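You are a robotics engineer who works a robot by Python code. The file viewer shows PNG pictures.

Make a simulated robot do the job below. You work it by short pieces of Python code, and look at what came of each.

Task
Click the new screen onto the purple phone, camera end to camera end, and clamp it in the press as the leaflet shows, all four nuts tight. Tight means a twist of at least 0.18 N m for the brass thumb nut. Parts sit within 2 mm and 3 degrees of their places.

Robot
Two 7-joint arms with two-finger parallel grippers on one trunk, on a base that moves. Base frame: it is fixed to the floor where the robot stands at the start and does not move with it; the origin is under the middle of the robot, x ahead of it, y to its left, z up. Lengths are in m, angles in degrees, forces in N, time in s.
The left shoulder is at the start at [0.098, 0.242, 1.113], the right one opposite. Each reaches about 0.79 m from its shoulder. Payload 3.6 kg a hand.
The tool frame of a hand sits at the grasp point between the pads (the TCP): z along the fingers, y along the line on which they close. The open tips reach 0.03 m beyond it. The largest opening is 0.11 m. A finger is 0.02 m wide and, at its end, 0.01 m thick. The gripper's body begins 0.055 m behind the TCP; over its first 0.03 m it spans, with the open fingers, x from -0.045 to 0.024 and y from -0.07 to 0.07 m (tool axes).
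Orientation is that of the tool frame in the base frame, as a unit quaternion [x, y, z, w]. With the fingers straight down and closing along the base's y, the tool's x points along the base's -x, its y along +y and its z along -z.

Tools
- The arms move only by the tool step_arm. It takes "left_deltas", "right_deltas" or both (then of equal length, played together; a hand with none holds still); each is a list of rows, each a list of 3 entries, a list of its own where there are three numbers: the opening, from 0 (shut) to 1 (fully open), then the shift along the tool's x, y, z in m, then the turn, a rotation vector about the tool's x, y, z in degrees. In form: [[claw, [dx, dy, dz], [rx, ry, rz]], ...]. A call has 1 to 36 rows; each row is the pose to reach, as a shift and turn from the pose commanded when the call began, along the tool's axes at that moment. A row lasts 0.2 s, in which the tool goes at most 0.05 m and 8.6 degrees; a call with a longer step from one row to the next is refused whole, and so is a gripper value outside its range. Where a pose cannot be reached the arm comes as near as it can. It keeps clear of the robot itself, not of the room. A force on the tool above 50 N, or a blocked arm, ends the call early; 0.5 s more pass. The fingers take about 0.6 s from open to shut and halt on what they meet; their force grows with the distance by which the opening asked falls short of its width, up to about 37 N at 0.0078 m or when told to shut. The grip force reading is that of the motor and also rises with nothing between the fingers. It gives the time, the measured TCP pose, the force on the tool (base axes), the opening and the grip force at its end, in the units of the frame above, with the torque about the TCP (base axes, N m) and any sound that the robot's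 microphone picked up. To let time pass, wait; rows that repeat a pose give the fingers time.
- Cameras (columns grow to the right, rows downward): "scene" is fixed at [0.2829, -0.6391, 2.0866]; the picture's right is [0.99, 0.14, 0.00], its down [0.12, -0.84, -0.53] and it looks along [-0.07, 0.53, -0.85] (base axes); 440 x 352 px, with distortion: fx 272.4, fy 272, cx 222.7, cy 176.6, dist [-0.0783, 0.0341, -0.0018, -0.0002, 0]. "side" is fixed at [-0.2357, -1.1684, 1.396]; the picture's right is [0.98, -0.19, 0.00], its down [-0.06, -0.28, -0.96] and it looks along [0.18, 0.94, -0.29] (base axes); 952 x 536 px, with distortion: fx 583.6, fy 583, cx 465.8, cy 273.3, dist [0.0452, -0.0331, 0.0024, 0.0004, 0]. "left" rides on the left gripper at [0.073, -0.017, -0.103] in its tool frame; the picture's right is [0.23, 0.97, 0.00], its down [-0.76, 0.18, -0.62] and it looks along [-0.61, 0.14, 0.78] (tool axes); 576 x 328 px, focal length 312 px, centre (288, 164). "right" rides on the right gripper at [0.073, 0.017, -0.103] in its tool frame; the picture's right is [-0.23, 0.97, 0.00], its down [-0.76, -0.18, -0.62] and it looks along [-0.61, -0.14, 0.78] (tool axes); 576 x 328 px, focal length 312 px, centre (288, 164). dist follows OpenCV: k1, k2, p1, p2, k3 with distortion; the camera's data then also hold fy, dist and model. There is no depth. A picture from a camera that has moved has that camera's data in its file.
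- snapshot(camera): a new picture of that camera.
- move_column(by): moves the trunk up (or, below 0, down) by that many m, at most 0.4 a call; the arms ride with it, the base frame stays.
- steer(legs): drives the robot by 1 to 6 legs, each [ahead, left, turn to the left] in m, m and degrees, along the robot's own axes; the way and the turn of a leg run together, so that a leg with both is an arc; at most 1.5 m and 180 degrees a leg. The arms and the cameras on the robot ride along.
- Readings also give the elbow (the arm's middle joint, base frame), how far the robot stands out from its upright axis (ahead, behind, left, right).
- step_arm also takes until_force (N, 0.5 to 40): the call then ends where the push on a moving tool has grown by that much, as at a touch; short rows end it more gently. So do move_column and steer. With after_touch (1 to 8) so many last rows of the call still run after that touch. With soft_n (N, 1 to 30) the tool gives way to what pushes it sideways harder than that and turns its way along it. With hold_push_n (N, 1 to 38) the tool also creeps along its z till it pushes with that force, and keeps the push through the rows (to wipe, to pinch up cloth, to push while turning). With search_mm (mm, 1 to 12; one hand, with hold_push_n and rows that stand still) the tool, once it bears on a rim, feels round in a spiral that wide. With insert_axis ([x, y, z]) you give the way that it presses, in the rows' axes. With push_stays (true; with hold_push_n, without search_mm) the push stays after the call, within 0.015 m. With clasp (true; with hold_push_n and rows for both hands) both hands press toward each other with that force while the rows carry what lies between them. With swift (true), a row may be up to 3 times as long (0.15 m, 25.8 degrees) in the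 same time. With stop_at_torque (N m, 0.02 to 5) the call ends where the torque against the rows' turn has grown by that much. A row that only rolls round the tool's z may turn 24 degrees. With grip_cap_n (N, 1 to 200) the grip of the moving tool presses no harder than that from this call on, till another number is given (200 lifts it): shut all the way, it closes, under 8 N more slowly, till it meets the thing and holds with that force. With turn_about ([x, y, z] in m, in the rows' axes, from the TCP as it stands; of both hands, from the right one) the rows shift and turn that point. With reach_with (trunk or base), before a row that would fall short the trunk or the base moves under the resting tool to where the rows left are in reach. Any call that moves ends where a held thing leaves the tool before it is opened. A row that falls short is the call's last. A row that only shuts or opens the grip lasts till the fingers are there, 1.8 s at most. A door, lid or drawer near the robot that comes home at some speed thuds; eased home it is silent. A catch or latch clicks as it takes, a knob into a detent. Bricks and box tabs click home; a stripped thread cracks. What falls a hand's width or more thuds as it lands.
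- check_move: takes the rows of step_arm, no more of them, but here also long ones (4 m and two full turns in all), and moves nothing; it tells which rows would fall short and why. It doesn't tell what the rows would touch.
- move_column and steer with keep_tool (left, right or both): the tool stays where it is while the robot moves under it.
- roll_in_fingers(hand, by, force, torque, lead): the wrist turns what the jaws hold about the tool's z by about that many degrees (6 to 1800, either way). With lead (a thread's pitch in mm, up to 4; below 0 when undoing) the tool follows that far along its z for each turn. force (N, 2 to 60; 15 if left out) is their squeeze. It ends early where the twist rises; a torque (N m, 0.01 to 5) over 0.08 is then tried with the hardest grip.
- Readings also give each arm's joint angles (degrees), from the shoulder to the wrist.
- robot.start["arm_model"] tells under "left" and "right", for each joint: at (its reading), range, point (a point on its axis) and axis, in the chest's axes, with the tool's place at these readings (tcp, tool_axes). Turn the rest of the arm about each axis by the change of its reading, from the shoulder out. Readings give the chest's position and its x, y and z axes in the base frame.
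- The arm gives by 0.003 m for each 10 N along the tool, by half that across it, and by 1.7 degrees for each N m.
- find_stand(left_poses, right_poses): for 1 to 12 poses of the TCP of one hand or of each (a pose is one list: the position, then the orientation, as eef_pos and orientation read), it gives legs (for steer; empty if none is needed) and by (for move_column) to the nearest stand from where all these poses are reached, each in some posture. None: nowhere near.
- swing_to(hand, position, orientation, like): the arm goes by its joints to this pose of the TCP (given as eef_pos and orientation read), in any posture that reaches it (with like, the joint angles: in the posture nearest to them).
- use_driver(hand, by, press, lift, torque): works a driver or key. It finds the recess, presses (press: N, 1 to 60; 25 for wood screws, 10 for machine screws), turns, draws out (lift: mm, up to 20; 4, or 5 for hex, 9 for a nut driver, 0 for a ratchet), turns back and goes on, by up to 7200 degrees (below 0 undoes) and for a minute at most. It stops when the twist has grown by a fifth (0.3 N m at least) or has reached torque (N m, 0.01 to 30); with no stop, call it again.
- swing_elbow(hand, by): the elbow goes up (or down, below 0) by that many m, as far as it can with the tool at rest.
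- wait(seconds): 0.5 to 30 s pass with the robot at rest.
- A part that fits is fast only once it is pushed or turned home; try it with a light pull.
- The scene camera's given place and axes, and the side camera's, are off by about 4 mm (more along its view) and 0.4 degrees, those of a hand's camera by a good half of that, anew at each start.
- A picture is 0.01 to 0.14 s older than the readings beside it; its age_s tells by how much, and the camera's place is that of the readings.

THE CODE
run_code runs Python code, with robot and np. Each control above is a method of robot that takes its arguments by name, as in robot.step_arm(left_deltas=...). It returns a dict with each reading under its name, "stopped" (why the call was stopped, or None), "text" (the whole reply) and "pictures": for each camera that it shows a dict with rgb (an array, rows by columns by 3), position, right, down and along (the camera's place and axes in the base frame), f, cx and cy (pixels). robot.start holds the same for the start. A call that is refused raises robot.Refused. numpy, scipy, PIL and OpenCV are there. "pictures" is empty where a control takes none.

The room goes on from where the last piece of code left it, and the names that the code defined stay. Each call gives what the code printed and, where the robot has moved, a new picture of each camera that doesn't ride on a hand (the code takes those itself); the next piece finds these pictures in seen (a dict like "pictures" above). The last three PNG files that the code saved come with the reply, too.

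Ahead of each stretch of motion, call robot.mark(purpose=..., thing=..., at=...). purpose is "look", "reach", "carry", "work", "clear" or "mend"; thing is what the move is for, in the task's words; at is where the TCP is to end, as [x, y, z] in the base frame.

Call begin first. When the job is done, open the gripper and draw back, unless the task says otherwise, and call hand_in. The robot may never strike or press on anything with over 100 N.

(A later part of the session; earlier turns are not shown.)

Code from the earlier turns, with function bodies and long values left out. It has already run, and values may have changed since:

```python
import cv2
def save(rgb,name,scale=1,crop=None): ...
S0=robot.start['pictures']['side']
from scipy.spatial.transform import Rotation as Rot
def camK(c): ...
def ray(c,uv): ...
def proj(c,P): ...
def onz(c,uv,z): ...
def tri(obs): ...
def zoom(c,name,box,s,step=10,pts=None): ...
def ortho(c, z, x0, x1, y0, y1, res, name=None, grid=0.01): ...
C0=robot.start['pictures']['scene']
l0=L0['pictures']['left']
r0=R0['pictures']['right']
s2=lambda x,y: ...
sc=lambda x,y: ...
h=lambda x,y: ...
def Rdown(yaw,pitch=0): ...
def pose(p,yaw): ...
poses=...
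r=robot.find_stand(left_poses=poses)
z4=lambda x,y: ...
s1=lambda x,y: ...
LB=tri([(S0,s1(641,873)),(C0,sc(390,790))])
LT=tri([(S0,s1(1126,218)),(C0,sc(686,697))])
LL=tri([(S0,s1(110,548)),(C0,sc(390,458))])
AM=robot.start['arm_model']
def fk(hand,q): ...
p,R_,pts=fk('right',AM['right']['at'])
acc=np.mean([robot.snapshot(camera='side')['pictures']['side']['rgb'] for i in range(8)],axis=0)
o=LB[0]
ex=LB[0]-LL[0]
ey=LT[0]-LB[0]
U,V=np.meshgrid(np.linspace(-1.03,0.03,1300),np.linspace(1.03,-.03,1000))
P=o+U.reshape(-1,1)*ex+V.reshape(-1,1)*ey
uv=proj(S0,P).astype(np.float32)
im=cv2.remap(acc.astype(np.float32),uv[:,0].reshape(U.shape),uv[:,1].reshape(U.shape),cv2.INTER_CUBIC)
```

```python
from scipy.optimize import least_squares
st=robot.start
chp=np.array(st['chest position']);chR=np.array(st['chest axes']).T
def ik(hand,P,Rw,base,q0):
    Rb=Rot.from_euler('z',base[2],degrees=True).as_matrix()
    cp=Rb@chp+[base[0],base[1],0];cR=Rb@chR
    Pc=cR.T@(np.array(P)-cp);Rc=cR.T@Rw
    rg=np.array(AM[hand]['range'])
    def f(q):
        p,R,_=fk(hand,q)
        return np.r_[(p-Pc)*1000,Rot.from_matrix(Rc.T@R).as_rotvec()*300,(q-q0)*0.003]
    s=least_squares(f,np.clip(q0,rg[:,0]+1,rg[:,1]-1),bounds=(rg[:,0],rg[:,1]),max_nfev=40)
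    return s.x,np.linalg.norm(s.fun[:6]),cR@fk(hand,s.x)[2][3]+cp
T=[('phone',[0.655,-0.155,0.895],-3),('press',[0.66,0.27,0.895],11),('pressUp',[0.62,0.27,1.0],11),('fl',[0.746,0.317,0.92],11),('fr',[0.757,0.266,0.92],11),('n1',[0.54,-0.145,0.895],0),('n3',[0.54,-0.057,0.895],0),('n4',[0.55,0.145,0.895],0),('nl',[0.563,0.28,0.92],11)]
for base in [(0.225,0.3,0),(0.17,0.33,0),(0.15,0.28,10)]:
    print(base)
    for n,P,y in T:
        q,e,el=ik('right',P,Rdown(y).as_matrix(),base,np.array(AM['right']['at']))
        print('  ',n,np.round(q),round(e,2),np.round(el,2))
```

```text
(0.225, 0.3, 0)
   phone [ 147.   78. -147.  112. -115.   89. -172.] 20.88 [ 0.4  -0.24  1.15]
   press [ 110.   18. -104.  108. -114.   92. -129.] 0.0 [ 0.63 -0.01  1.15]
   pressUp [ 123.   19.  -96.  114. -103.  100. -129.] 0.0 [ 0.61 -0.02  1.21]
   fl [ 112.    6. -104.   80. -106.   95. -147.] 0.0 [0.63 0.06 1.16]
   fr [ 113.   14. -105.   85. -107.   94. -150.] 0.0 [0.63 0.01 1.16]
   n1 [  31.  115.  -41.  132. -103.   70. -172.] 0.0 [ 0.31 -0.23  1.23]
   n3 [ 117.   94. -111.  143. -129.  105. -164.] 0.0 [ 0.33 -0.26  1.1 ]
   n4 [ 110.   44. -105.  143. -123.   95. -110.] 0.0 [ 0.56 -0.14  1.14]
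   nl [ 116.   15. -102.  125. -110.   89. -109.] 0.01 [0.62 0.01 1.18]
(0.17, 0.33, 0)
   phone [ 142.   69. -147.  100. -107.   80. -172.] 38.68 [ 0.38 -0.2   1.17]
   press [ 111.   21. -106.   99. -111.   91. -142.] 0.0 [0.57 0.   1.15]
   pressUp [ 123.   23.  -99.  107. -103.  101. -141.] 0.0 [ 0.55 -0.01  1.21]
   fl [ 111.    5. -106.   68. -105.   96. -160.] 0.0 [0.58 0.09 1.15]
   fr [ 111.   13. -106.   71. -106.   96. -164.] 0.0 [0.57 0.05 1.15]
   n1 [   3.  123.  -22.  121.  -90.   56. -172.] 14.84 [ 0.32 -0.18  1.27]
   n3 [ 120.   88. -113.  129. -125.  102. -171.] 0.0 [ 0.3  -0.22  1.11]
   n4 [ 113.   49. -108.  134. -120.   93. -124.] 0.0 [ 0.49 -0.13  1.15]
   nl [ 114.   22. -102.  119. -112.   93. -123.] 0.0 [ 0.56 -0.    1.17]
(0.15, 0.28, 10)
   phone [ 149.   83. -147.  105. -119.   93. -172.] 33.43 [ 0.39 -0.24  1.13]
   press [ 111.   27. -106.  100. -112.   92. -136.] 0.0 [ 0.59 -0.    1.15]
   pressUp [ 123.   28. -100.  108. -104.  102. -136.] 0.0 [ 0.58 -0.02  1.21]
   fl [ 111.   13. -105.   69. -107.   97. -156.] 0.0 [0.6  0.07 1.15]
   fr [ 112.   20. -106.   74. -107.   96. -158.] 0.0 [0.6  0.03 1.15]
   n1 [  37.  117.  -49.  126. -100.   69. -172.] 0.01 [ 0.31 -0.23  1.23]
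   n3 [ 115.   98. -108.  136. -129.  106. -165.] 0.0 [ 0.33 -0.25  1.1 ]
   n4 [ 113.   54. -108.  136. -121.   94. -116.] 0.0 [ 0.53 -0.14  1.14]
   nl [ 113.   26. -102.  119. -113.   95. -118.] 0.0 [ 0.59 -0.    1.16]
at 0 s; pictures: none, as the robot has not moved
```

```python
print('right other branch at start')
q,e,el=ik('right',st['right_eef_pos'],Rdown(0).as_matrix(),(0,0,0),np.array([138.69,34.65,-92.82,113.85,160,-115.6,118]));print(np.round(q),e)
q,e,el=ik('left',st['left_eef_pos'],Rdown(0).as_matrix(),(0,0,0),np.array([136.86,43.11,-100.54,84.2,-110,133,170]));print(np.round(q),e)
for base in [(0.15,-0.075,-15),(0.16,-0.10,0),(0.15,0.0,-20)]:
    print('left',base)
    for n,P,y in T:
        q,e,el=ik('left',P,Rdown(y).as_matrix(),base,np.array(AM['left']['at']))
        print('  ',n,np.round(q),round(e,2),np.round(el,2))
for base in [(0.2,0.3,0)]:
    print('right B',base)
    for n,P,y in T:
        q,e,el=ik('right',P,Rdown(y).as_matrix(),base,np.array([138.69,34.65,-92.82,113.85,150,-115.6,118]))
        print('  ',n,np.round(q),round(e,2),np.round(el,2))
for base in [(0.2,0.15,0),(0.17,0.12,15),(0.17,0.07,25)]:
    print('right A',base)
    for n,P,y in T:
        q,e,el=ik('right',P,Rdown(y).as_matrix(),base,np.array(AM['right']['at']))
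        print('  ',n,np.round(q),round(e,2),np.round(el,2))
```

```text
right other branch at start
[ 140.   34.  -95.  113.  162. -114.  116.] 0.0021203874810778963
[ 136.   43.  -99.   84. -117.  135.  172.] 0.00010409171578324991
left (0.15, -0.075, -15)
   phone [ 114.   18. -110.   94.  125.  -87.  110.] 0.01 [0.61 0.12 1.16]
   press [ 122.   89. -115.  113.  120. -103.   81.] 0.0 [0.42 0.43 1.11]
   pressUp [ 133.   94. -104.  120.  146. -134.  102.] 0.0 [0.39 0.43 1.11]
   fl [ 113.   79. -103.   86.  126. -106.   67.] 0.01 [0.47 0.4  1.12]
   fr [ 106.   74.  -95.   89.  125. -107.   75.] 0.01 [0.49 0.38 1.12]
   n1 [ 111.   19. -104.  117.  119.  -91.  139.] 0.0 [0.62 0.13 1.15]
   n3 [ 112.   36. -106.  131.  117.  -92.  137.] 0.0 [0.61 0.22 1.15]
   n4 [ 118.   84. -113.  143.  116. -101.  106.] 0.0 [0.45 0.41 1.12]
   nl [ 131.  109. -113.  132.  129. -122.   94.] 0.0 [0.33 0.44 1.07]
left (0.16, -0.1, 0)
   phone [ 107.    1. -101.   80.  125.  -96.  104.] 0.0 [0.57 0.12 1.13]
   press [ 110.   65. -105.  102.  121.  -98.   77.] 0.0 [0.41 0.41 1.13]
   pressUp [ 125.   71. -103.  110.  139. -118.   89.] 0.0 [0.38 0.43 1.16]
   fl [ 109.   54. -101.   72.  128. -103.   61.] 0.0 [0.46 0.38 1.13]
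   fr [ 107.   49.  -98.   74.  127. -105.   68.] 0.0 [0.48 0.36 1.13]
   n1 [ 108.    5. -100.  107.  121.  -95.  130.] 0.0 [0.57 0.14 1.14]
   n3 [106.  22. -99. 121. 119. -99. 129.] 0.0 [0.56 0.23 1.13]
   n4 [ 109.   62. -103.  133.  117.  -99.  101.] 0.0 [0.43 0.4  1.12]
   nl [ 121.   82. -110.  123.  124. -105.   85.] 0.0 [0.33 0.45 1.13]
left (0.15, 0.0, -20)
   phone [ 113.   12. -109.   85.  128.  -88.  113.] 0.0 [0.63 0.12 1.16]
   press [ 122.   90. -115.  121.  119. -103.   94.] 0.0 [0.46 0.48 1.11]
   pressUp [ 133.   93. -103.  128.  148. -132.  115.] 0.0 [0.44 0.48 1.11]
   fl [ 121.   82. -111.   97.  125. -105.   79.] 0.0 [0.49 0.46 1.12]
   fr [ 118.   75. -109.   97.  125. -103.   85.] 0.0 [0.52 0.43 1.13]
   n1 [ 115.   11. -108.  107.  122.  -85.  138.] 0.0 [0.62 0.12 1.17]
   n3 [ 116.   27. -109.  124.  118.  -86.  140.] 0.0 [0.63 0.2  1.17]
   n4 [ 115.   73. -111.  144.  116.  -98.  120.] 7.09 [0.53 0.43 1.13]
   nl [ 129.  107. -113.  141.  129. -120.  108.] 0.0 [0.38 0.5  1.07]
right B (0.2, 0.3, 0)
   phone [ 113.   79. -107.  104.  121. -100.   58.] 0.0 [ 0.38 -0.24  1.12]
   press [ 105.   18.  -97.  102.  121. -100.  104.] 0.0 [ 0.6  -0.01  1.12]
   pressUp [ 119.   19.  -93.  109.  139. -106.  112.] 0.0 [ 0.59 -0.02  1.2 ]
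   fl [ 107.    4.  -97.   72.  128. -103.   89.] 0.0 [0.61 0.06 1.13]
   fr [ 107.   12.  -98.   77.  128. -102.   85.] 0.0 [0.61 0.02 1.13]
   n1 [ 124.  101. -115.  128.  120. -109.   63.] 0.0 [ 0.27 -0.25  1.09]
   n3 [ 118.   89. -113.  138.  117. -103.   81.] 0.0 [ 0.33 -0.25  1.11]
   n4 [ 107.   45. -102.  138.  116.  -98.  124.] 0.0 [ 0.54 -0.14  1.13]
   nl [110.  17. -97. 121. 124. -99. 123.] 0.0 [ 0.6  -0.    1.15]
right A (0.2, 0.15, 0)
   phone [ 118.   63. -114.  117. -116.   93. -153.] 0.0 [ 0.46 -0.36  1.15]
   press [ 109.  -11. -104.   74. -107.   93. -136.] 0.0 [ 0.6  -0.01  1.14]
   pressUp [ 122.   -9.  -96.   82. -101.  101. -134.] 0.0 [ 0.58 -0.02  1.21]
   fl [ 102.  -23.  -90.   39. -124.  106. -163.] 20.1 [0.57 0.06 1.11]
   fr [ 109.  -19. -106.   40. -103.  100. -164.] 0.0 [0.58 0.04 1.14]
   n1 [ 120.   77. -116.  142. -124.   98. -145.] 0.0 [ 0.39 -0.39  1.13]
   n3 [ 114.   56. -110.  143. -122.   94. -122.] 0.0 [ 0.49 -0.34  1.14]
   n4 [ 114.   12. -106.  121. -112.   87.  -98.] 0.0 [ 0.6  -0.13  1.17]
   nl [ 114.  -12. -100.   92. -106.   92. -117.] 0.0 [ 0.59 -0.    1.17]
right A (0.17, 0.12, 15)
   phone [ 120.   84. -115.  123. -123.  100. -154.] 0.0 [ 0.46 -0.37  1.12]
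   press [ 109.    6. -104.   82. -110.   93. -129.] 0.0 [ 0.63 -0.01  1.14]
   pressUp [ 121.    7.  -98.   89. -103.  102. -128.] 0.0 [ 0.62 -0.02  1.21]
   fl [ 108.  -11. -106.   40. -104.  101. -158.] 0.0 [0.59 0.07 1.13]
   fr [ 109.    1. -105.   55. -106.   98. -154.] 0.0 [0.62 0.01 1.14]
   n1 [ 156.  102. -147.  144. -137.  118. -158.] 16.27 [ 0.4  -0.39  1.06]
   n3 [ 137.   67. -136.  144. -116.   85. -118.] 20.26 [ 0.52 -0.32  1.18]
   n4 [ 109.   27. -102.  126. -119.   95.  -95.] 0.0 [ 0.64 -0.13  1.14]
   nl [ 114.    3. -102.   98. -108.   93. -111.] 0.0 [0.62 0.   1.17]
right A (0.17, 0.07, 25)
   phone [ 117.   96. -110.  132. -128.  105. -149.] 0.0 [ 0.49 -0.39  1.1 ]
   press [ 109.   12. -104.   84. -111.   94. -124.] 0.0 [ 0.66 -0.01  1.14]
   pressUp [ 121.   12.  -99.   90. -104.  103. -122.] 0.0 [ 0.65 -0.02  1.21]
   fl [ 108.   -1. -105.   46. -106.  100. -151.] 0.0 [0.63 0.05 1.14]
   fr [ 110.   10. -105.   61. -107.   98. -146.] 0.0 [ 0.65 -0.    1.15]
   n1 [ 157.  114. -143.  144. -147.  135. -166.] 47.73 [ 0.44 -0.39  1.01]
   n3 [ 146.   65. -147.  144. -111.   80. -109.] 44.58 [ 0.59 -0.31  1.19]
   n4 [ 107.   31. -100.  128. -122.   97.  -88.] 0.0 [ 0.67 -0.11  1.13]
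   nl [ 111.    8. -100.   98. -112.   96. -107.] 0.0 [0.65 0.01 1.15]
at 0 s; pictures: none, as the robot has not moved
```

```python
T=[('phone',[0.655,-0.155,0.895],-3),('phoneUp',[0.56,-0.15,1.0],-3),('press',[0.66,0.27,0.895],11),('pressUp',[0.62,0.27,1.0],11),('fl',[0.746,0.317,0.92],50),('fr',[0.757,0.266,0.92],50),('n1',[0.54,-0.145,0.895],70),('n3',[0.54,-0.057,0.895],70),('n4',[0.55,0.145,0.895],50),('nl',[0.563,0.28,0.92],50)]
for base in [(0.2,0.22,0),(0.2,0.2,3),(0.215,0.21,0),(0.22,0.24,-4)]:
    print('right A',base)
    for n,P,y in T:
        q,e,el=ik('right',P,Rdown(y).as_matrix(),base,np.array(AM['right']['at']))
        print('  ',n,np.round(q),round(e,2),np.round(el,2))
```

```text
right A (0.2, 0.22, 0)
   phone [ 121.   72. -117.  112. -117.   95. -166.] 0.0 [ 0.42 -0.31  1.14]
   phoneUp [ 170.   84. -144.  131. -117.  119. -172.] 1.29 [ 0.34 -0.33  1.15]
   press [ 110.    3. -104.   90. -110.   92. -133.] 0.0 [ 0.61 -0.01  1.15]
   pressUp [ 122.    4.  -96.   97. -102.  100. -132.] 0.0 [ 0.59 -0.02  1.21]
   fl [ 120.   -8. -117.   74.  -90.   76. -172.] 51.72 [0.59 0.05 1.19]
   fr [ 122.   -1. -119.   81.  -90.   73. -172.] 52.85 [0.59 0.01 1.2 ]
   n1 [ 136.   51. -147.  144. -130.   76. -172.] 127.4 [ 0.49 -0.25  1.21]
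   n3 [ 141.   43. -147.  144. -117.   65. -172.] 61.02 [ 0.5  -0.22  1.24]
   n4 [ 119.   24. -111.  131. -112.   82. -150.] 0.0 [ 0.58 -0.12  1.18]
   nl [ 115.    1. -101.  107. -108.   91. -153.] 0.0 [0.6  0.   1.17]
right A (0.2, 0.2, 3)
   phone [ 121.   75. -116.  116. -119.   96. -163.] 0.0 [ 0.43 -0.33  1.13]
   phoneUp [ 158.   89. -128.  135. -122.  127. -172.] 0.01 [ 0.36 -0.35  1.13]
   press [ 110.    3. -103.   90. -110.   92. -131.] 0.0 [ 0.62 -0.01  1.14]
   pressUp [ 122.    5.  -96.   96. -102.  101. -129.] 0.0 [ 0.61 -0.02  1.21]
   fl [ 120.   -8. -117.   73.  -90.   77. -172.] 46.73 [0.6  0.05 1.19]
   fr [ 122.   -0. -119.   80.  -90.   75. -172.] 46.79 [0.61 0.01 1.2 ]
   n1 [ 135.   53. -147.  144. -129.   76. -172.] 120.86 [ 0.5  -0.27  1.2 ]
   n3 [ 141.   44. -147.  144. -115.   66. -172.] 54.79 [ 0.52 -0.23  1.24]
   n4 [ 118.   24. -110.  131. -112.   84. -147.] 0.0 [ 0.6  -0.12  1.18]
   nl [ 115.    1. -101.  107. -108.   91. -151.] 0.0 [0.61 0.   1.17]
right A (0.215, 0.21, 0)
   phone [ 121.   73. -117.  117. -118.   95. -164.] 0.0 [ 0.43 -0.32  1.14]
   phoneUp [ 149.   87. -120.  135. -120.  124. -172.] 0.0 [ 0.35 -0.34  1.13]
   press [ 110.    1. -104.   91. -109.   91. -130.] 0.0 [ 0.62 -0.01  1.15]
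   pressUp [ 122.    3.  -95.   98. -102.  100. -129.] 0.0 [ 0.61 -0.02  1.21]
   fl [ 120.  -10. -116.   74.  -90.   77. -172.] 44.61 [0.6  0.05 1.19]
   fr [ 122.   -3. -118.   81.  -90.   75. -172.] 45.04 [0.61 0.01 1.2 ]
   n1 [ 135.   50. -147.  144. -128.   74. -172.] 120.92 [ 0.5  -0.26  1.21]
   n3 [ 141.   42. -147.  144. -115.   64. -172.] 55.54 [ 0.52 -0.23  1.25]
   n4 [ 119.   21. -111.  132. -111.   81. -146.] 0.0 [ 0.6  -0.12  1.19]
   nl [ 115.   -1. -100.  108. -108.   91. -150.] 0.0 [0.62 0.   1.17]
right A (0.22, 0.24, -4)
   phone [ 120.   69. -117.  112. -116.   94. -169.] 0.0 [ 0.41 -0.3   1.14]
   phoneUp [ 170.   80. -146.  131. -113.  113. -172.] 4.9 [ 0.33 -0.32  1.17]
   press [ 111.    1. -104.   93. -108.   90. -132.] 0.0 [ 0.61 -0.01  1.15]
   pressUp [ 122.    3.  -95.  100. -102.  100. -131.] 0.0 [ 0.6  -0.02  1.22]
   fl [ 121.  -10. -116.   76.  -90.   76. -172.] 48.32 [0.6  0.05 1.2 ]
   fr [ 123.   -3. -118.   83.  -90.   73. -172.] 50.5 [0.6  0.01 1.21]
   n1 [ 135.   48. -147.  144. -130.   74. -172.] 132.94 [ 0.48 -0.24  1.21]
   n3 [ 140.   40. -147.  144. -118.   63. -172.] 66.82 [ 0.5  -0.21  1.25]
   n4 [ 120.   22. -112.  133. -111.   80. -150.] 0.0 [ 0.58 -0.12  1.19]
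   nl [ 115.   -1. -100.  110. -108.   91. -152.] 0.0 [0.61 0.   1.18]
at 0 s; pictures: none, as the robot has not moved
```

```python
robot.mark(purpose='reach',thing='the bench with the purple phone and the press',at=[0.614,0.095,1.12])
r=robot.steer(legs=[[0.22,0.212,0]])
print(r['text'])
cur=r
V={}
def snap(name,cam='right'):
    s=robot.snapshot(camera=cam);c=dict(s['pictures'][cam])
    ims=[c['rgb']]+[robot.snapshot(camera=cam)['pictures'][cam]['rgb'] for i in range(3)]
    c['rgb']=np.mean(ims,axis=0)
    if cam in('left','right'):
        c['tcp']=np.array(cur[cam+'_eef_pos']);c['q']=np.array(cur[cam+'_orientation']);c['w']=cur[cam+'_grip_width']
    V[name]=c;return c
c=snap('a');save(c['rgb'],'r.png',2)
def incam(c):
    Rt=Rot.from_quat(c['q']).as_matrix();K,d,R,p=camK(c)
    return Rt.T@(p-c['tcp']),R@Rt
print(incam(c))
r0.update(tcp=np.array(st['right_eef_pos']),q=np.array(st['right_orientation']),w=.1099);print(incam(r0))
c=snap('la','left');save(c['rgb'],'l.png',2)
print(cur['right_orientation'],cur['right_eef_pos'])
```

```text
t: 3.7
left_eef_pos: [0.7397, 0.4857, 1.1453]
left_orientation: [-0.001, 1.0, 0.0, 0.0]
left_force: [1.0, -0.4, 1.1]
left_torque: [0.0, 0.0, 0.01]
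left_grip_width: 0.1099
left_grip_force: 0.1
left_joint angles: [136.8, 43.1, -100.6, 84.1, 163.1, -133.7, 91.4]
left_elbow: [0.5136, 0.6483, 1.246]
right_eef_pos: [0.608, 0.0979, 1.1202]
right_orientation: [-0.002, 1.0, 0.001, -0.002]
right_force: [-0.3, -0.7, 0.5]
right_torque: [-0.01, -0.01, 0.02]
right_grip_width: 0.1099
right_grip_force: 0.1
right_joint angles: [138.7, 34.6, -92.9, 113.7, -94.1, 115.6, -138.8]
right_elbow: [0.5329, -0.1794, 1.2735]
trunk travel left (down, up): [-0.23, 0.533]
robot x, y, heading: [0.215, 0.2168, 0.3]
stands out: [0.58, 0.302, 0.505, 0.456]
chest position: [0.2916, 0.2147, 1.1171]
chest axes: [[0.9759, 0.0032, -0.218], [-0.0033, 1.0, 0.0002], [0.218, 0.0006, 0.976]]
(array([ 0.0739,  0.0194, -0.1028]), array([[-0.2258,  0.9742,  0.0005],
       [-0.7608, -0.1761, -0.6247],
       [-0.6085, -0.1414,  0.7809]]))
(array([ 0.0743,  0.0161, -0.102 ]), array([[-0.2261,  0.9741, -0.0006],
       [-0.7614, -0.1771, -0.6236],
       [-0.6076, -0.1405,  0.7817]]))
[-0.002, 1.0, 0.001, -0.002] [0.608, 0.0979, 1.1202]
at 4 s; pictures: scene, side, r.png, l.png
```

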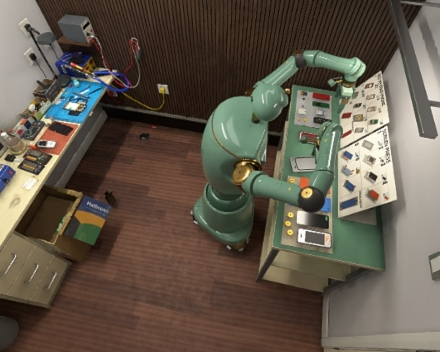

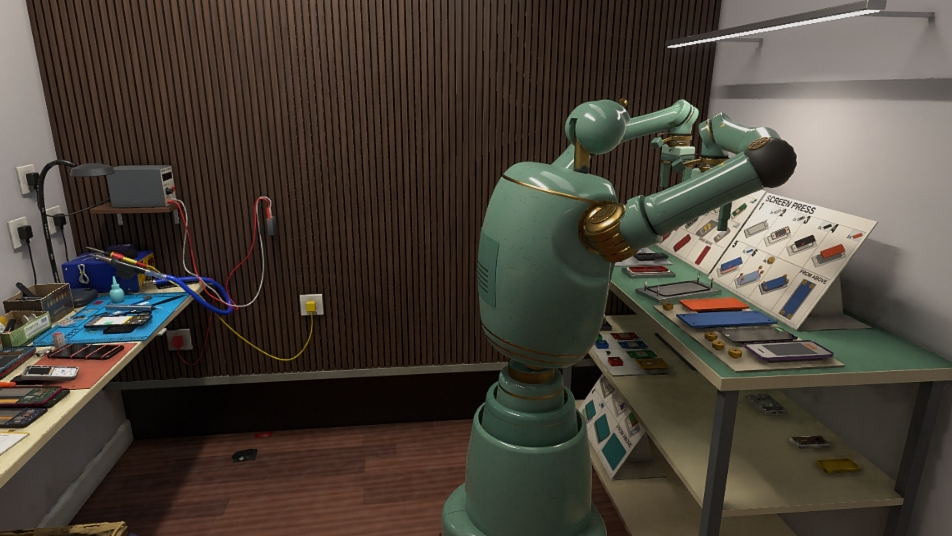

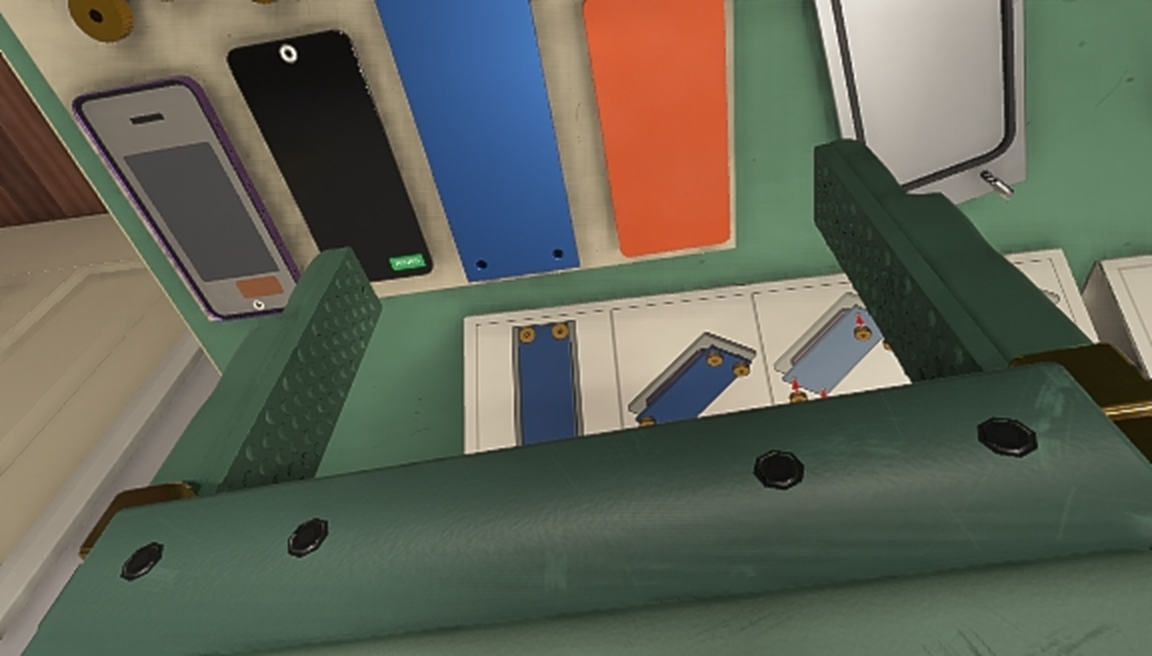

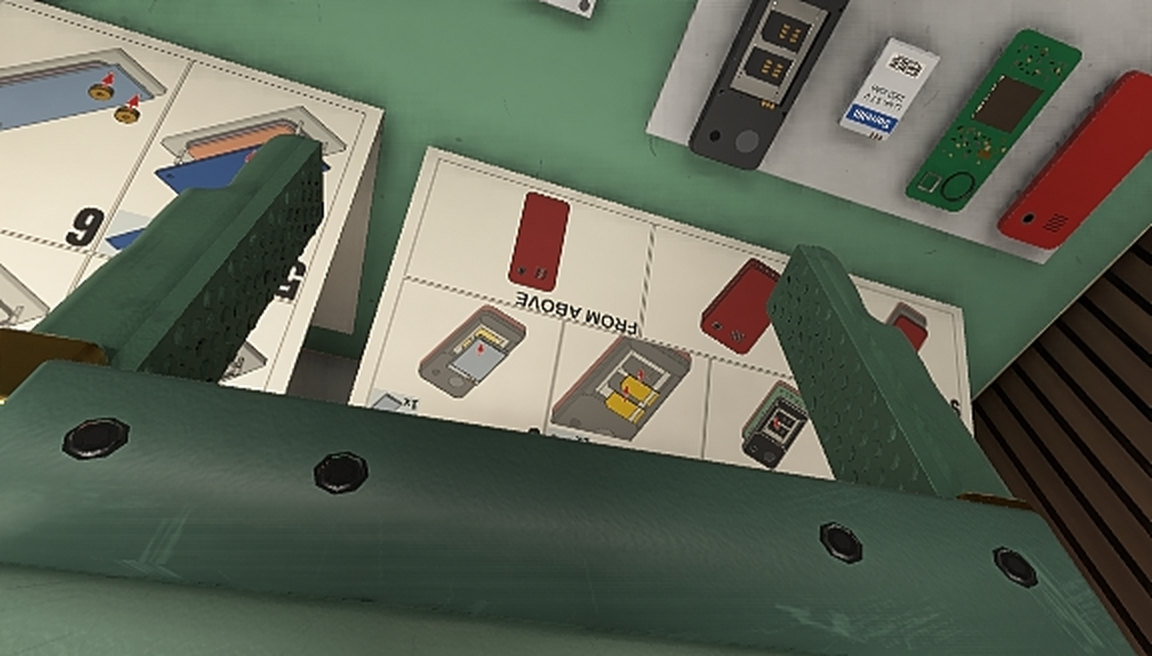

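```python
for a,b in[(r0,V['a']),(l0,V['la'])]:
    print(a['position'],b['position'],np.array(b['position'])-a['position'])
    print(Rot.from_matrix(camK(b)[2].T@camK(a)[2]).as_rotvec(degrees=True))
print(np.linalg.norm(np.array(r0['position'])-l0['position']),np.linalg.norm(np.array(V['a']['position'])-V['la']['position']))
l0.update(tcp=np.array(st['left_eef_pos']),q=np.array(st['left_orientation']))
print(incam(l0),incam(V['la']))
def fkw(rd,hand='right'):
    p,R,_=fk(hand,rd[hand+'_joint angles']);cR=np.array(rd['chest axes']).T
    return cR@p+rd['chest position'],cR@R
print(fkw(st)[0],st['right_eef_pos'],fkw(cur)[0],cur['right_eef_pos'])
print(fkw(st,'left')[0],st['left_eef_pos'],fkw(cur,'left')[0],cur['left_eef_pos'])
print(repr(V['a']['position'].tolist()),V['a']['right'].tolist())
zoom(V['a'],'z.png',(20,0,300,170),5)
ortho(V['a'],0.875,0.52,0.80,-0.22,0.36,0.0004,'o1.png',0.02)
import os;print(os.listdir('.'))
```

```text
[ 0.3202 -0.1006  1.2218] [0.5344 0.1168 1.2233] [0.2142 0.2174 0.0015]
[0.0359 0.0542 0.2441]
[0.4563 0.2541 1.2487] [0.666  0.4698 1.2485] [ 0.2097  0.2157 -0.0002]
[0.1717 0.0456 0.2128]
0.38086600005776305 0.3775746283849062
(array([ 0.0716, -0.0156, -0.1044]), array([[ 0.2274,  0.9738,  0.003 ],
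       [-0.7602,  0.1794, -0.6245],
       [-0.6086,  0.1397,  0.7811]])) (array([ 0.0737, -0.0158, -0.1032]), array([[ 0.2291,  0.9734, -0.0005],
       [-0.7616,  0.1789, -0.6229],
       [-0.6062,  0.1431,  0.7823]]))
[ 0.393  -0.1189  1.1209] [0.3943, -0.1167, 1.1197] [0.6076 0.0977 1.1207] [0.608, 0.0979, 1.1202]
[0.5257 0.269  1.1469] [0.5277, 0.2697, 1.1442] [0.7389 0.4867 1.1461] [0.7397, 0.4857, 1.1453]
[0.5344, 0.1168, 1.2233] [0.222, 0.975, 0.0006]
['o3.png', 'now.json', '.link', 'r.png', 'leaf.png', '.new', 'a.png', '.mark', 'side2.png', 's.png', '.shown', 'o1.png', 'l.png', 'z.png', 'printed.txt', 'o2.png', 'pics', 'side.png', 'b.png']
at 4 s; pictures: z.png, o1.png
```

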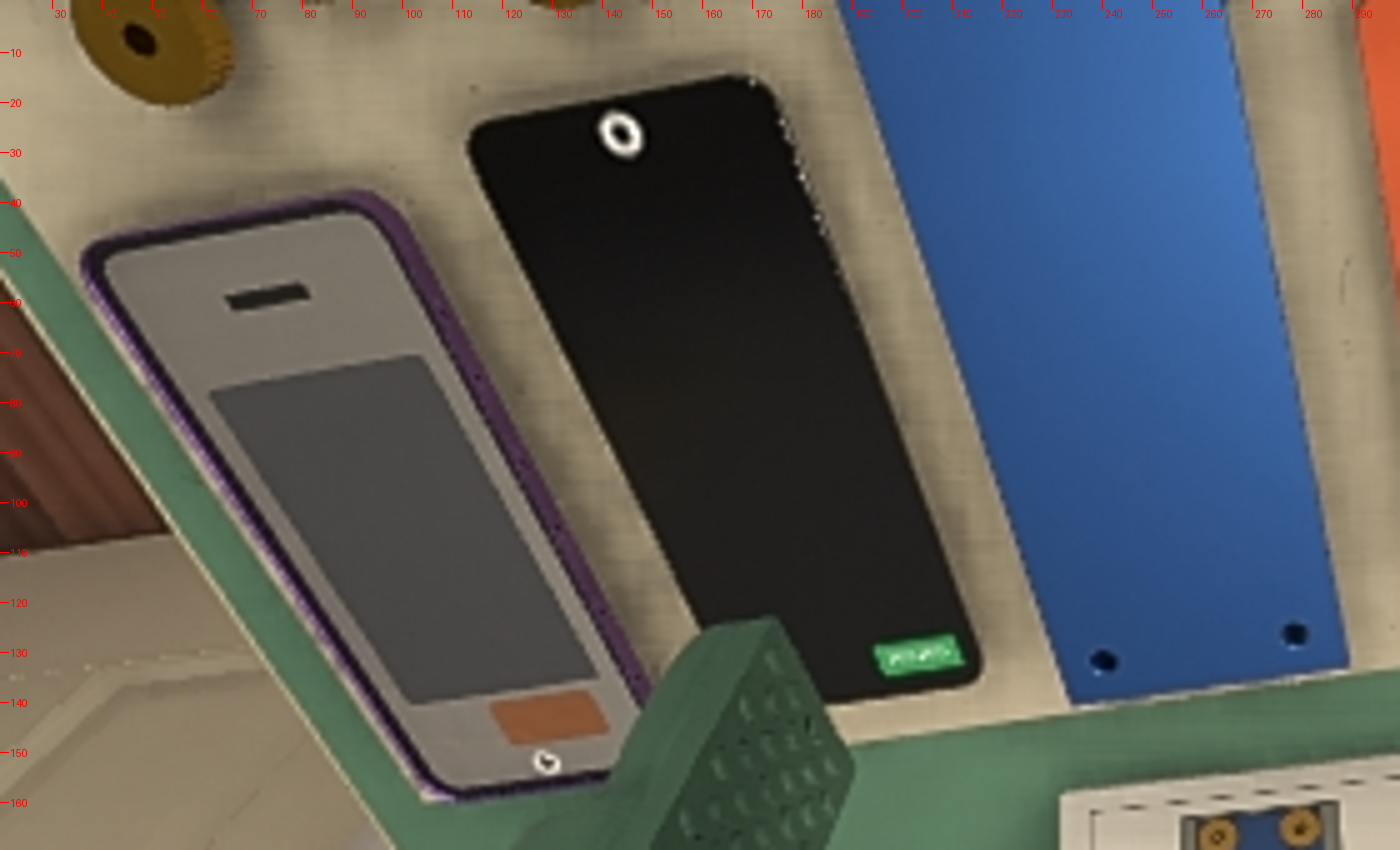

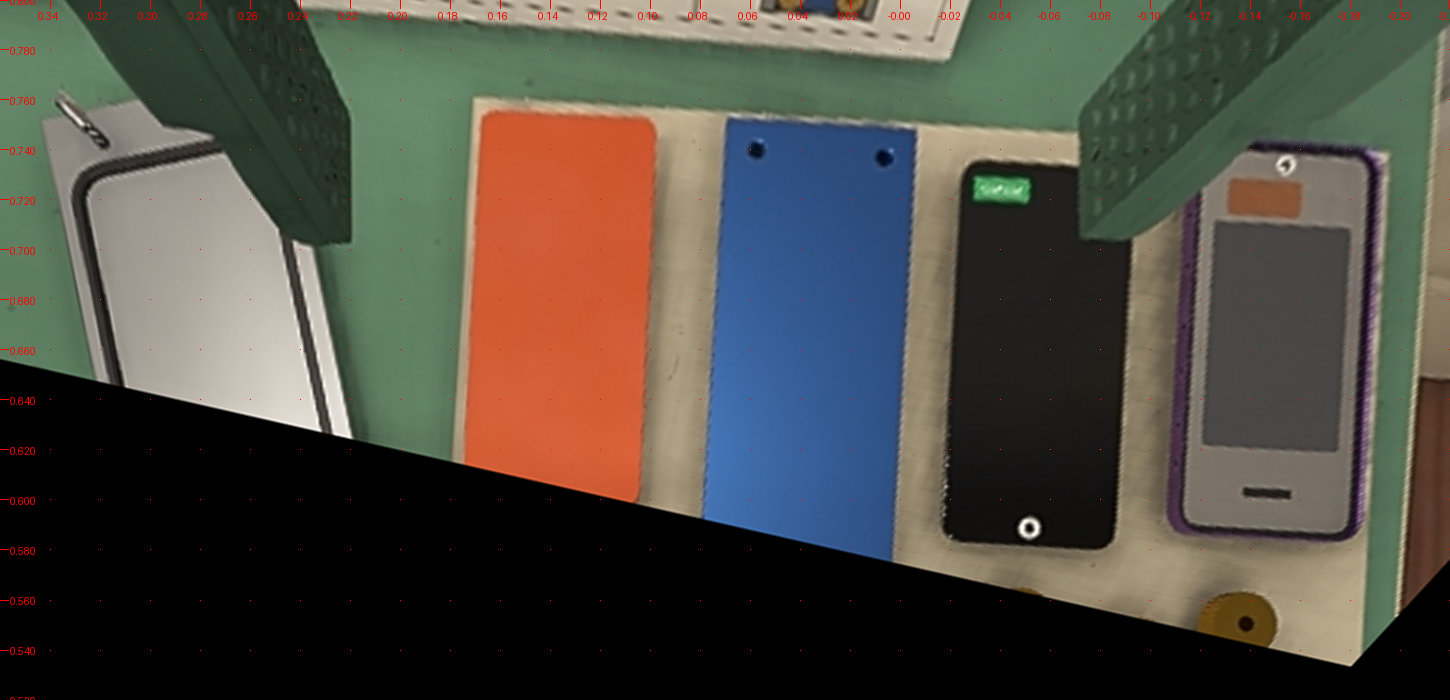

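```python
from scipy.interpolate import PchipInterpolator
CP=np.array([0.608,0.0990,1.1206]);CR=Rot.from_quat([-0.002,1,0.0004,-0.0013])
CW=1.0
LOG=[]
def yawof(R):
    x=-R.as_matrix()[:,0];return np.degrees(np.arctan2(x[1],x[0]))
def rows_for(wps,v=0.035,w=8.0,smooth=True):
    """wps: list of (pos,Rot,claw); smooth path through them, eased at both ends"""
    P=np.array([CP]+[np.array(a[0],float) for a in wps]);Rs=[CR]+[a[1] for a in wps];W=np.array([CW]+[a[2] for a in wps])
    d=[max(np.linalg.norm(P[i+1]-P[i])/v,np.degrees((Rs[i].inv()*Rs[i+1]).magnitude())/w,abs(W[i+1]-W[i])/0.3,1e-3) for i in range(len(wps))]
    s=np.r_[0,np.cumsum(d)]
    f=PchipInterpolator(s,P) if smooth else (lambda t:np.array([np.interp(t,s,P[:,k]) for k in range(3)]))
    n=max(1,int(np.ceil(s[-1])))
    while True:
        wt=np.ones(n)
        if n>=3: wt[0]=wt[-1]=0.5
        ts=np.cumsum(wt)/wt.sum()*s[-1]
        ps=[];rs=[];ws=[]
        for t in ts:
            i=min(np.searchsorted(s,t,side='right')-1,len(wps)-1);a=(t-s[i])/(s[i+1]-s[i])
            ps.append(f(t));rs.append(Rs[i]*Rot.from_rotvec((Rs[i].inv()*Rs[i+1]).as_rotvec()*a));ws.append(float(np.clip(np.interp(t,s,W),0,1)))
        pp=[CP]+ps;rr=[CR]+rs
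        if max(np.linalg.norm(pp[i+1]-pp[i]) for i in range(n))<=min(0.049,v*1.15) and max(np.degrees((rr[i].inv()*rr[i+1]).magnitude()) for i in range(n))<=min(8.5,w*1.1): break
        n+=1
    return [[ws[i],CR.inv().apply(ps[i]-CP).tolist(),(CR.inv()*rs[i]).as_rotvec(degrees=True).tolist()] for i in range(n)]
def brief(r):
    R=Rot.from_quat(r['right_orientation'])
    print('t',r['t'],'stop',r['stopped'],'pos',r['right_eef_pos'],'fk',fkw(r)[0],'cmd',CP,'yaw %.2f'%yawof(R),'zax',R.as_matrix()[:2,2])
    print('  F',r['right_force'],'T',r['right_torque'],'w',r['right_grip_width'],'gf',r['right_grip_force'],'q',r['right_joint angles'],'chest',r['chest position'],r['trunk travel left (down, up)'])
    known=('t:','left_','right_eef','right_ori','right_force','right_torque','right_grip','right_joint','right_elbow','trunk travel','robot x','stands out','chest ')
    for l in r['text'].split('\n'):
        if not l.startswith(known): print('  >>',l)
def go(wps,v=0.035,w=8.0,check=False,**kw):
    global CP,CR,CW,cur
    rows=rows_for(wps,v,w)
    if check:
        print(len(rows),robot.check_move(right_deltas=rows)['text']);return
    r=robot.step_arm(right_deltas=rows,**kw);cur=r
    CP=np.array(wps[-1][0],float);CR=wps[-1][1];CW=wps[-1][2]
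    if r['stopped']:
        print('STOPPED: commanded pose needs resync')
    LOG.append(({k:x for k,x in r.items() if k!='pictures'},CP.copy(),CR));brief(r);return r
_snap=snap
def snap(name,cam='right'):
    c=_snap(name,cam);c['cp']=CP.copy();c['cr']=CR;c['rd']={k:x for k,x in cur.items() if k!='pictures'};return c
V['a'].update(cp=CP.copy(),cr=CR,rd={k:x for k,x in cur.items() if k!='pictures'})
wp=[([0.572,0.255,1.03],Rdown(11.5),1.0)]
go(wp,check=True)
robot.mark(purpose='look',thing='the press',at=wp[-1][0])
go(wp)
c=snap('b');save(c['rgb'],'r.png',2);print(incam(c))
```

```text
6 every row is in reach
t 5.3 stop None pos [0.5728, 0.2539, 1.0285] fk [0.5735 0.2535 1.0294] cmd [0.572 0.255 1.03 ] yaw 11.48 zax [0.002  0.0002]
  F [-0.1, 0.6, 0.5] T [0.04, 0.01, 0.0] w 0.1099 gf 0.0 q [126.4, 6.8, -91.6, 108.6, -98.6, 101.1, -122.4] chest [0.2916, 0.2147, 1.1171] [-0.23, 0.533]
  >> right joints allow a turn about the tool's z of: [330.0, -50.0]
(array([ 0.0737,  0.0183, -0.1017]), array([[-0.2266,  0.974 ,  0.0023],
       [-0.7617, -0.1758, -0.6236],
       [-0.607 , -0.1431,  0.7817]]))
at 5 s; pictures: scene, side, r.png
```

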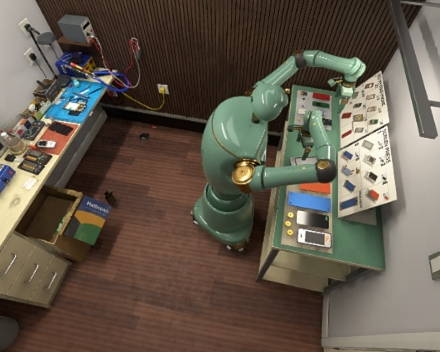

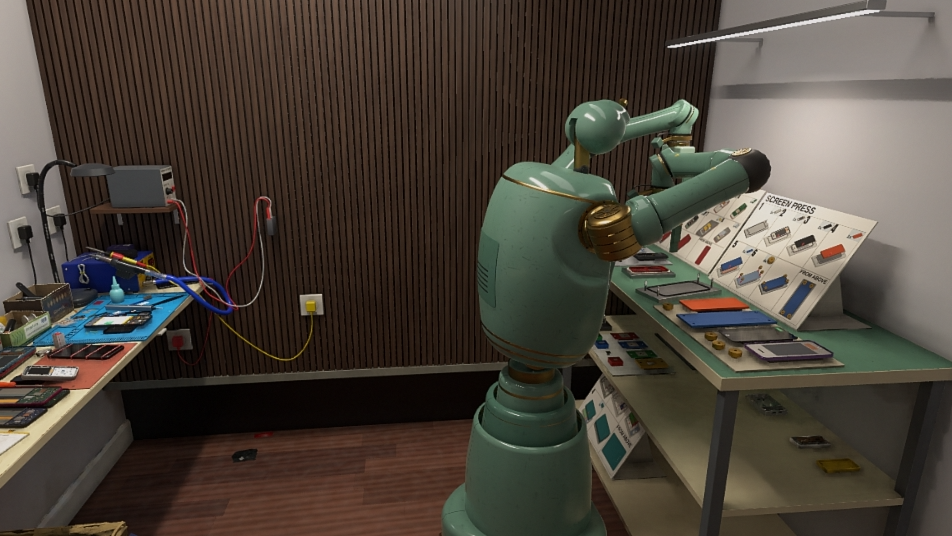

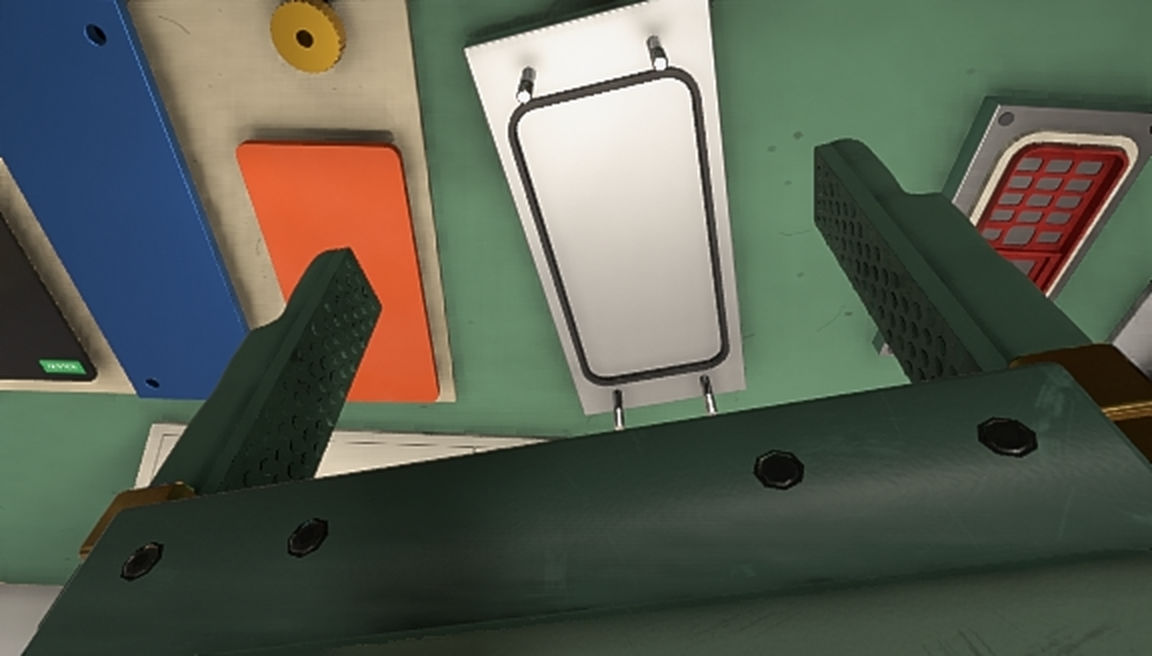

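```python
wp=[([0.602,-0.149,0.984],Rdown(-3),0.82)]
go(wp,check=True,v=0.042)
robot.mark(purpose='reach',thing='purple phone',at=wp[-1][0])
go(wp,v=0.042)
c=snap('c');save(c['rgb'],'r.png',2);print(incam(c))
```

```text
10 every row is in reach
t 8.4 stop None pos [0.6027, -0.1505, 0.983] fk [ 0.602  -0.1512  0.9844] cmd [ 0.602 -0.149  0.984] yaw -2.86 zax [-0.004   0.0001]
  F [-0.1, 0.2, -0.2] T [-0.01, -0.01, -0.02] w 0.0901 gf 0.0 q [135.8, 81.7, -112.9, 126.5, -119.5, 117.3, -172.0] chest [0.2915, 0.2146, 1.1171] [-0.23, 0.533]
  >> right joints allow a turn about the tool's z of: [340.0, 0.0]
(array([ 0.0751,  0.0169, -0.1026]), array([[-0.2262,  0.9741, -0.0004],
       [-0.762 , -0.1772, -0.6229],
       [-0.6068, -0.1406,  0.7823]]))
at 8 s; pictures: scene, side, r.png
```

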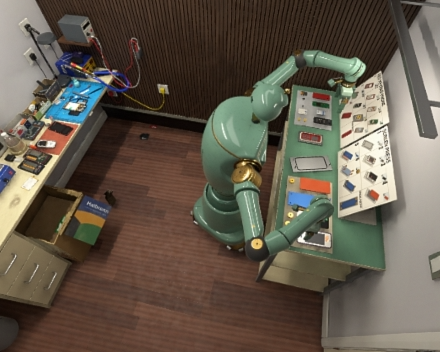

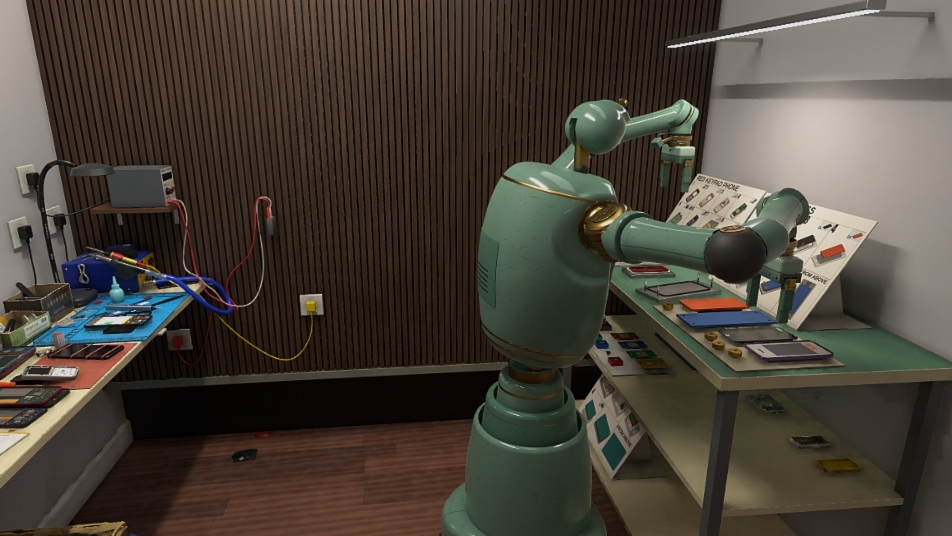

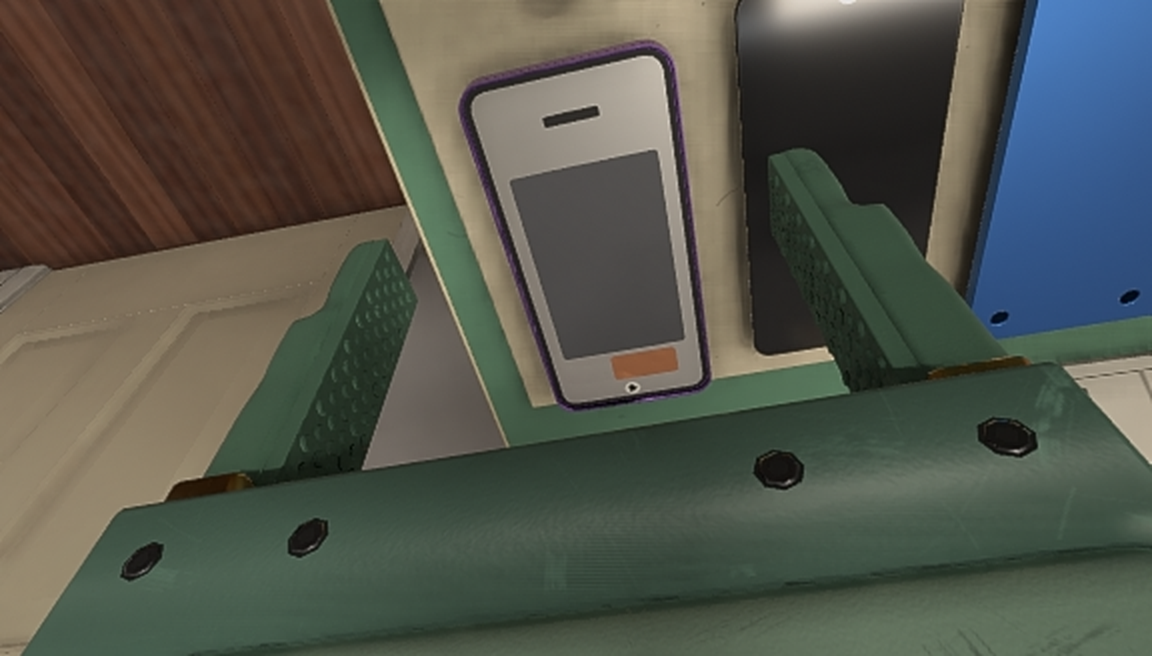

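```python
zoom(V['c'],'z1.png',(160,10,440,215),5)
zoom(V['b'],'z2.png',(225,0,390,110),8)
zoom(V['b'],'z3.png',(250,120,400,225),8)
```

```text
at 8 s; pictures: z1.png, z2.png, z3.png
```

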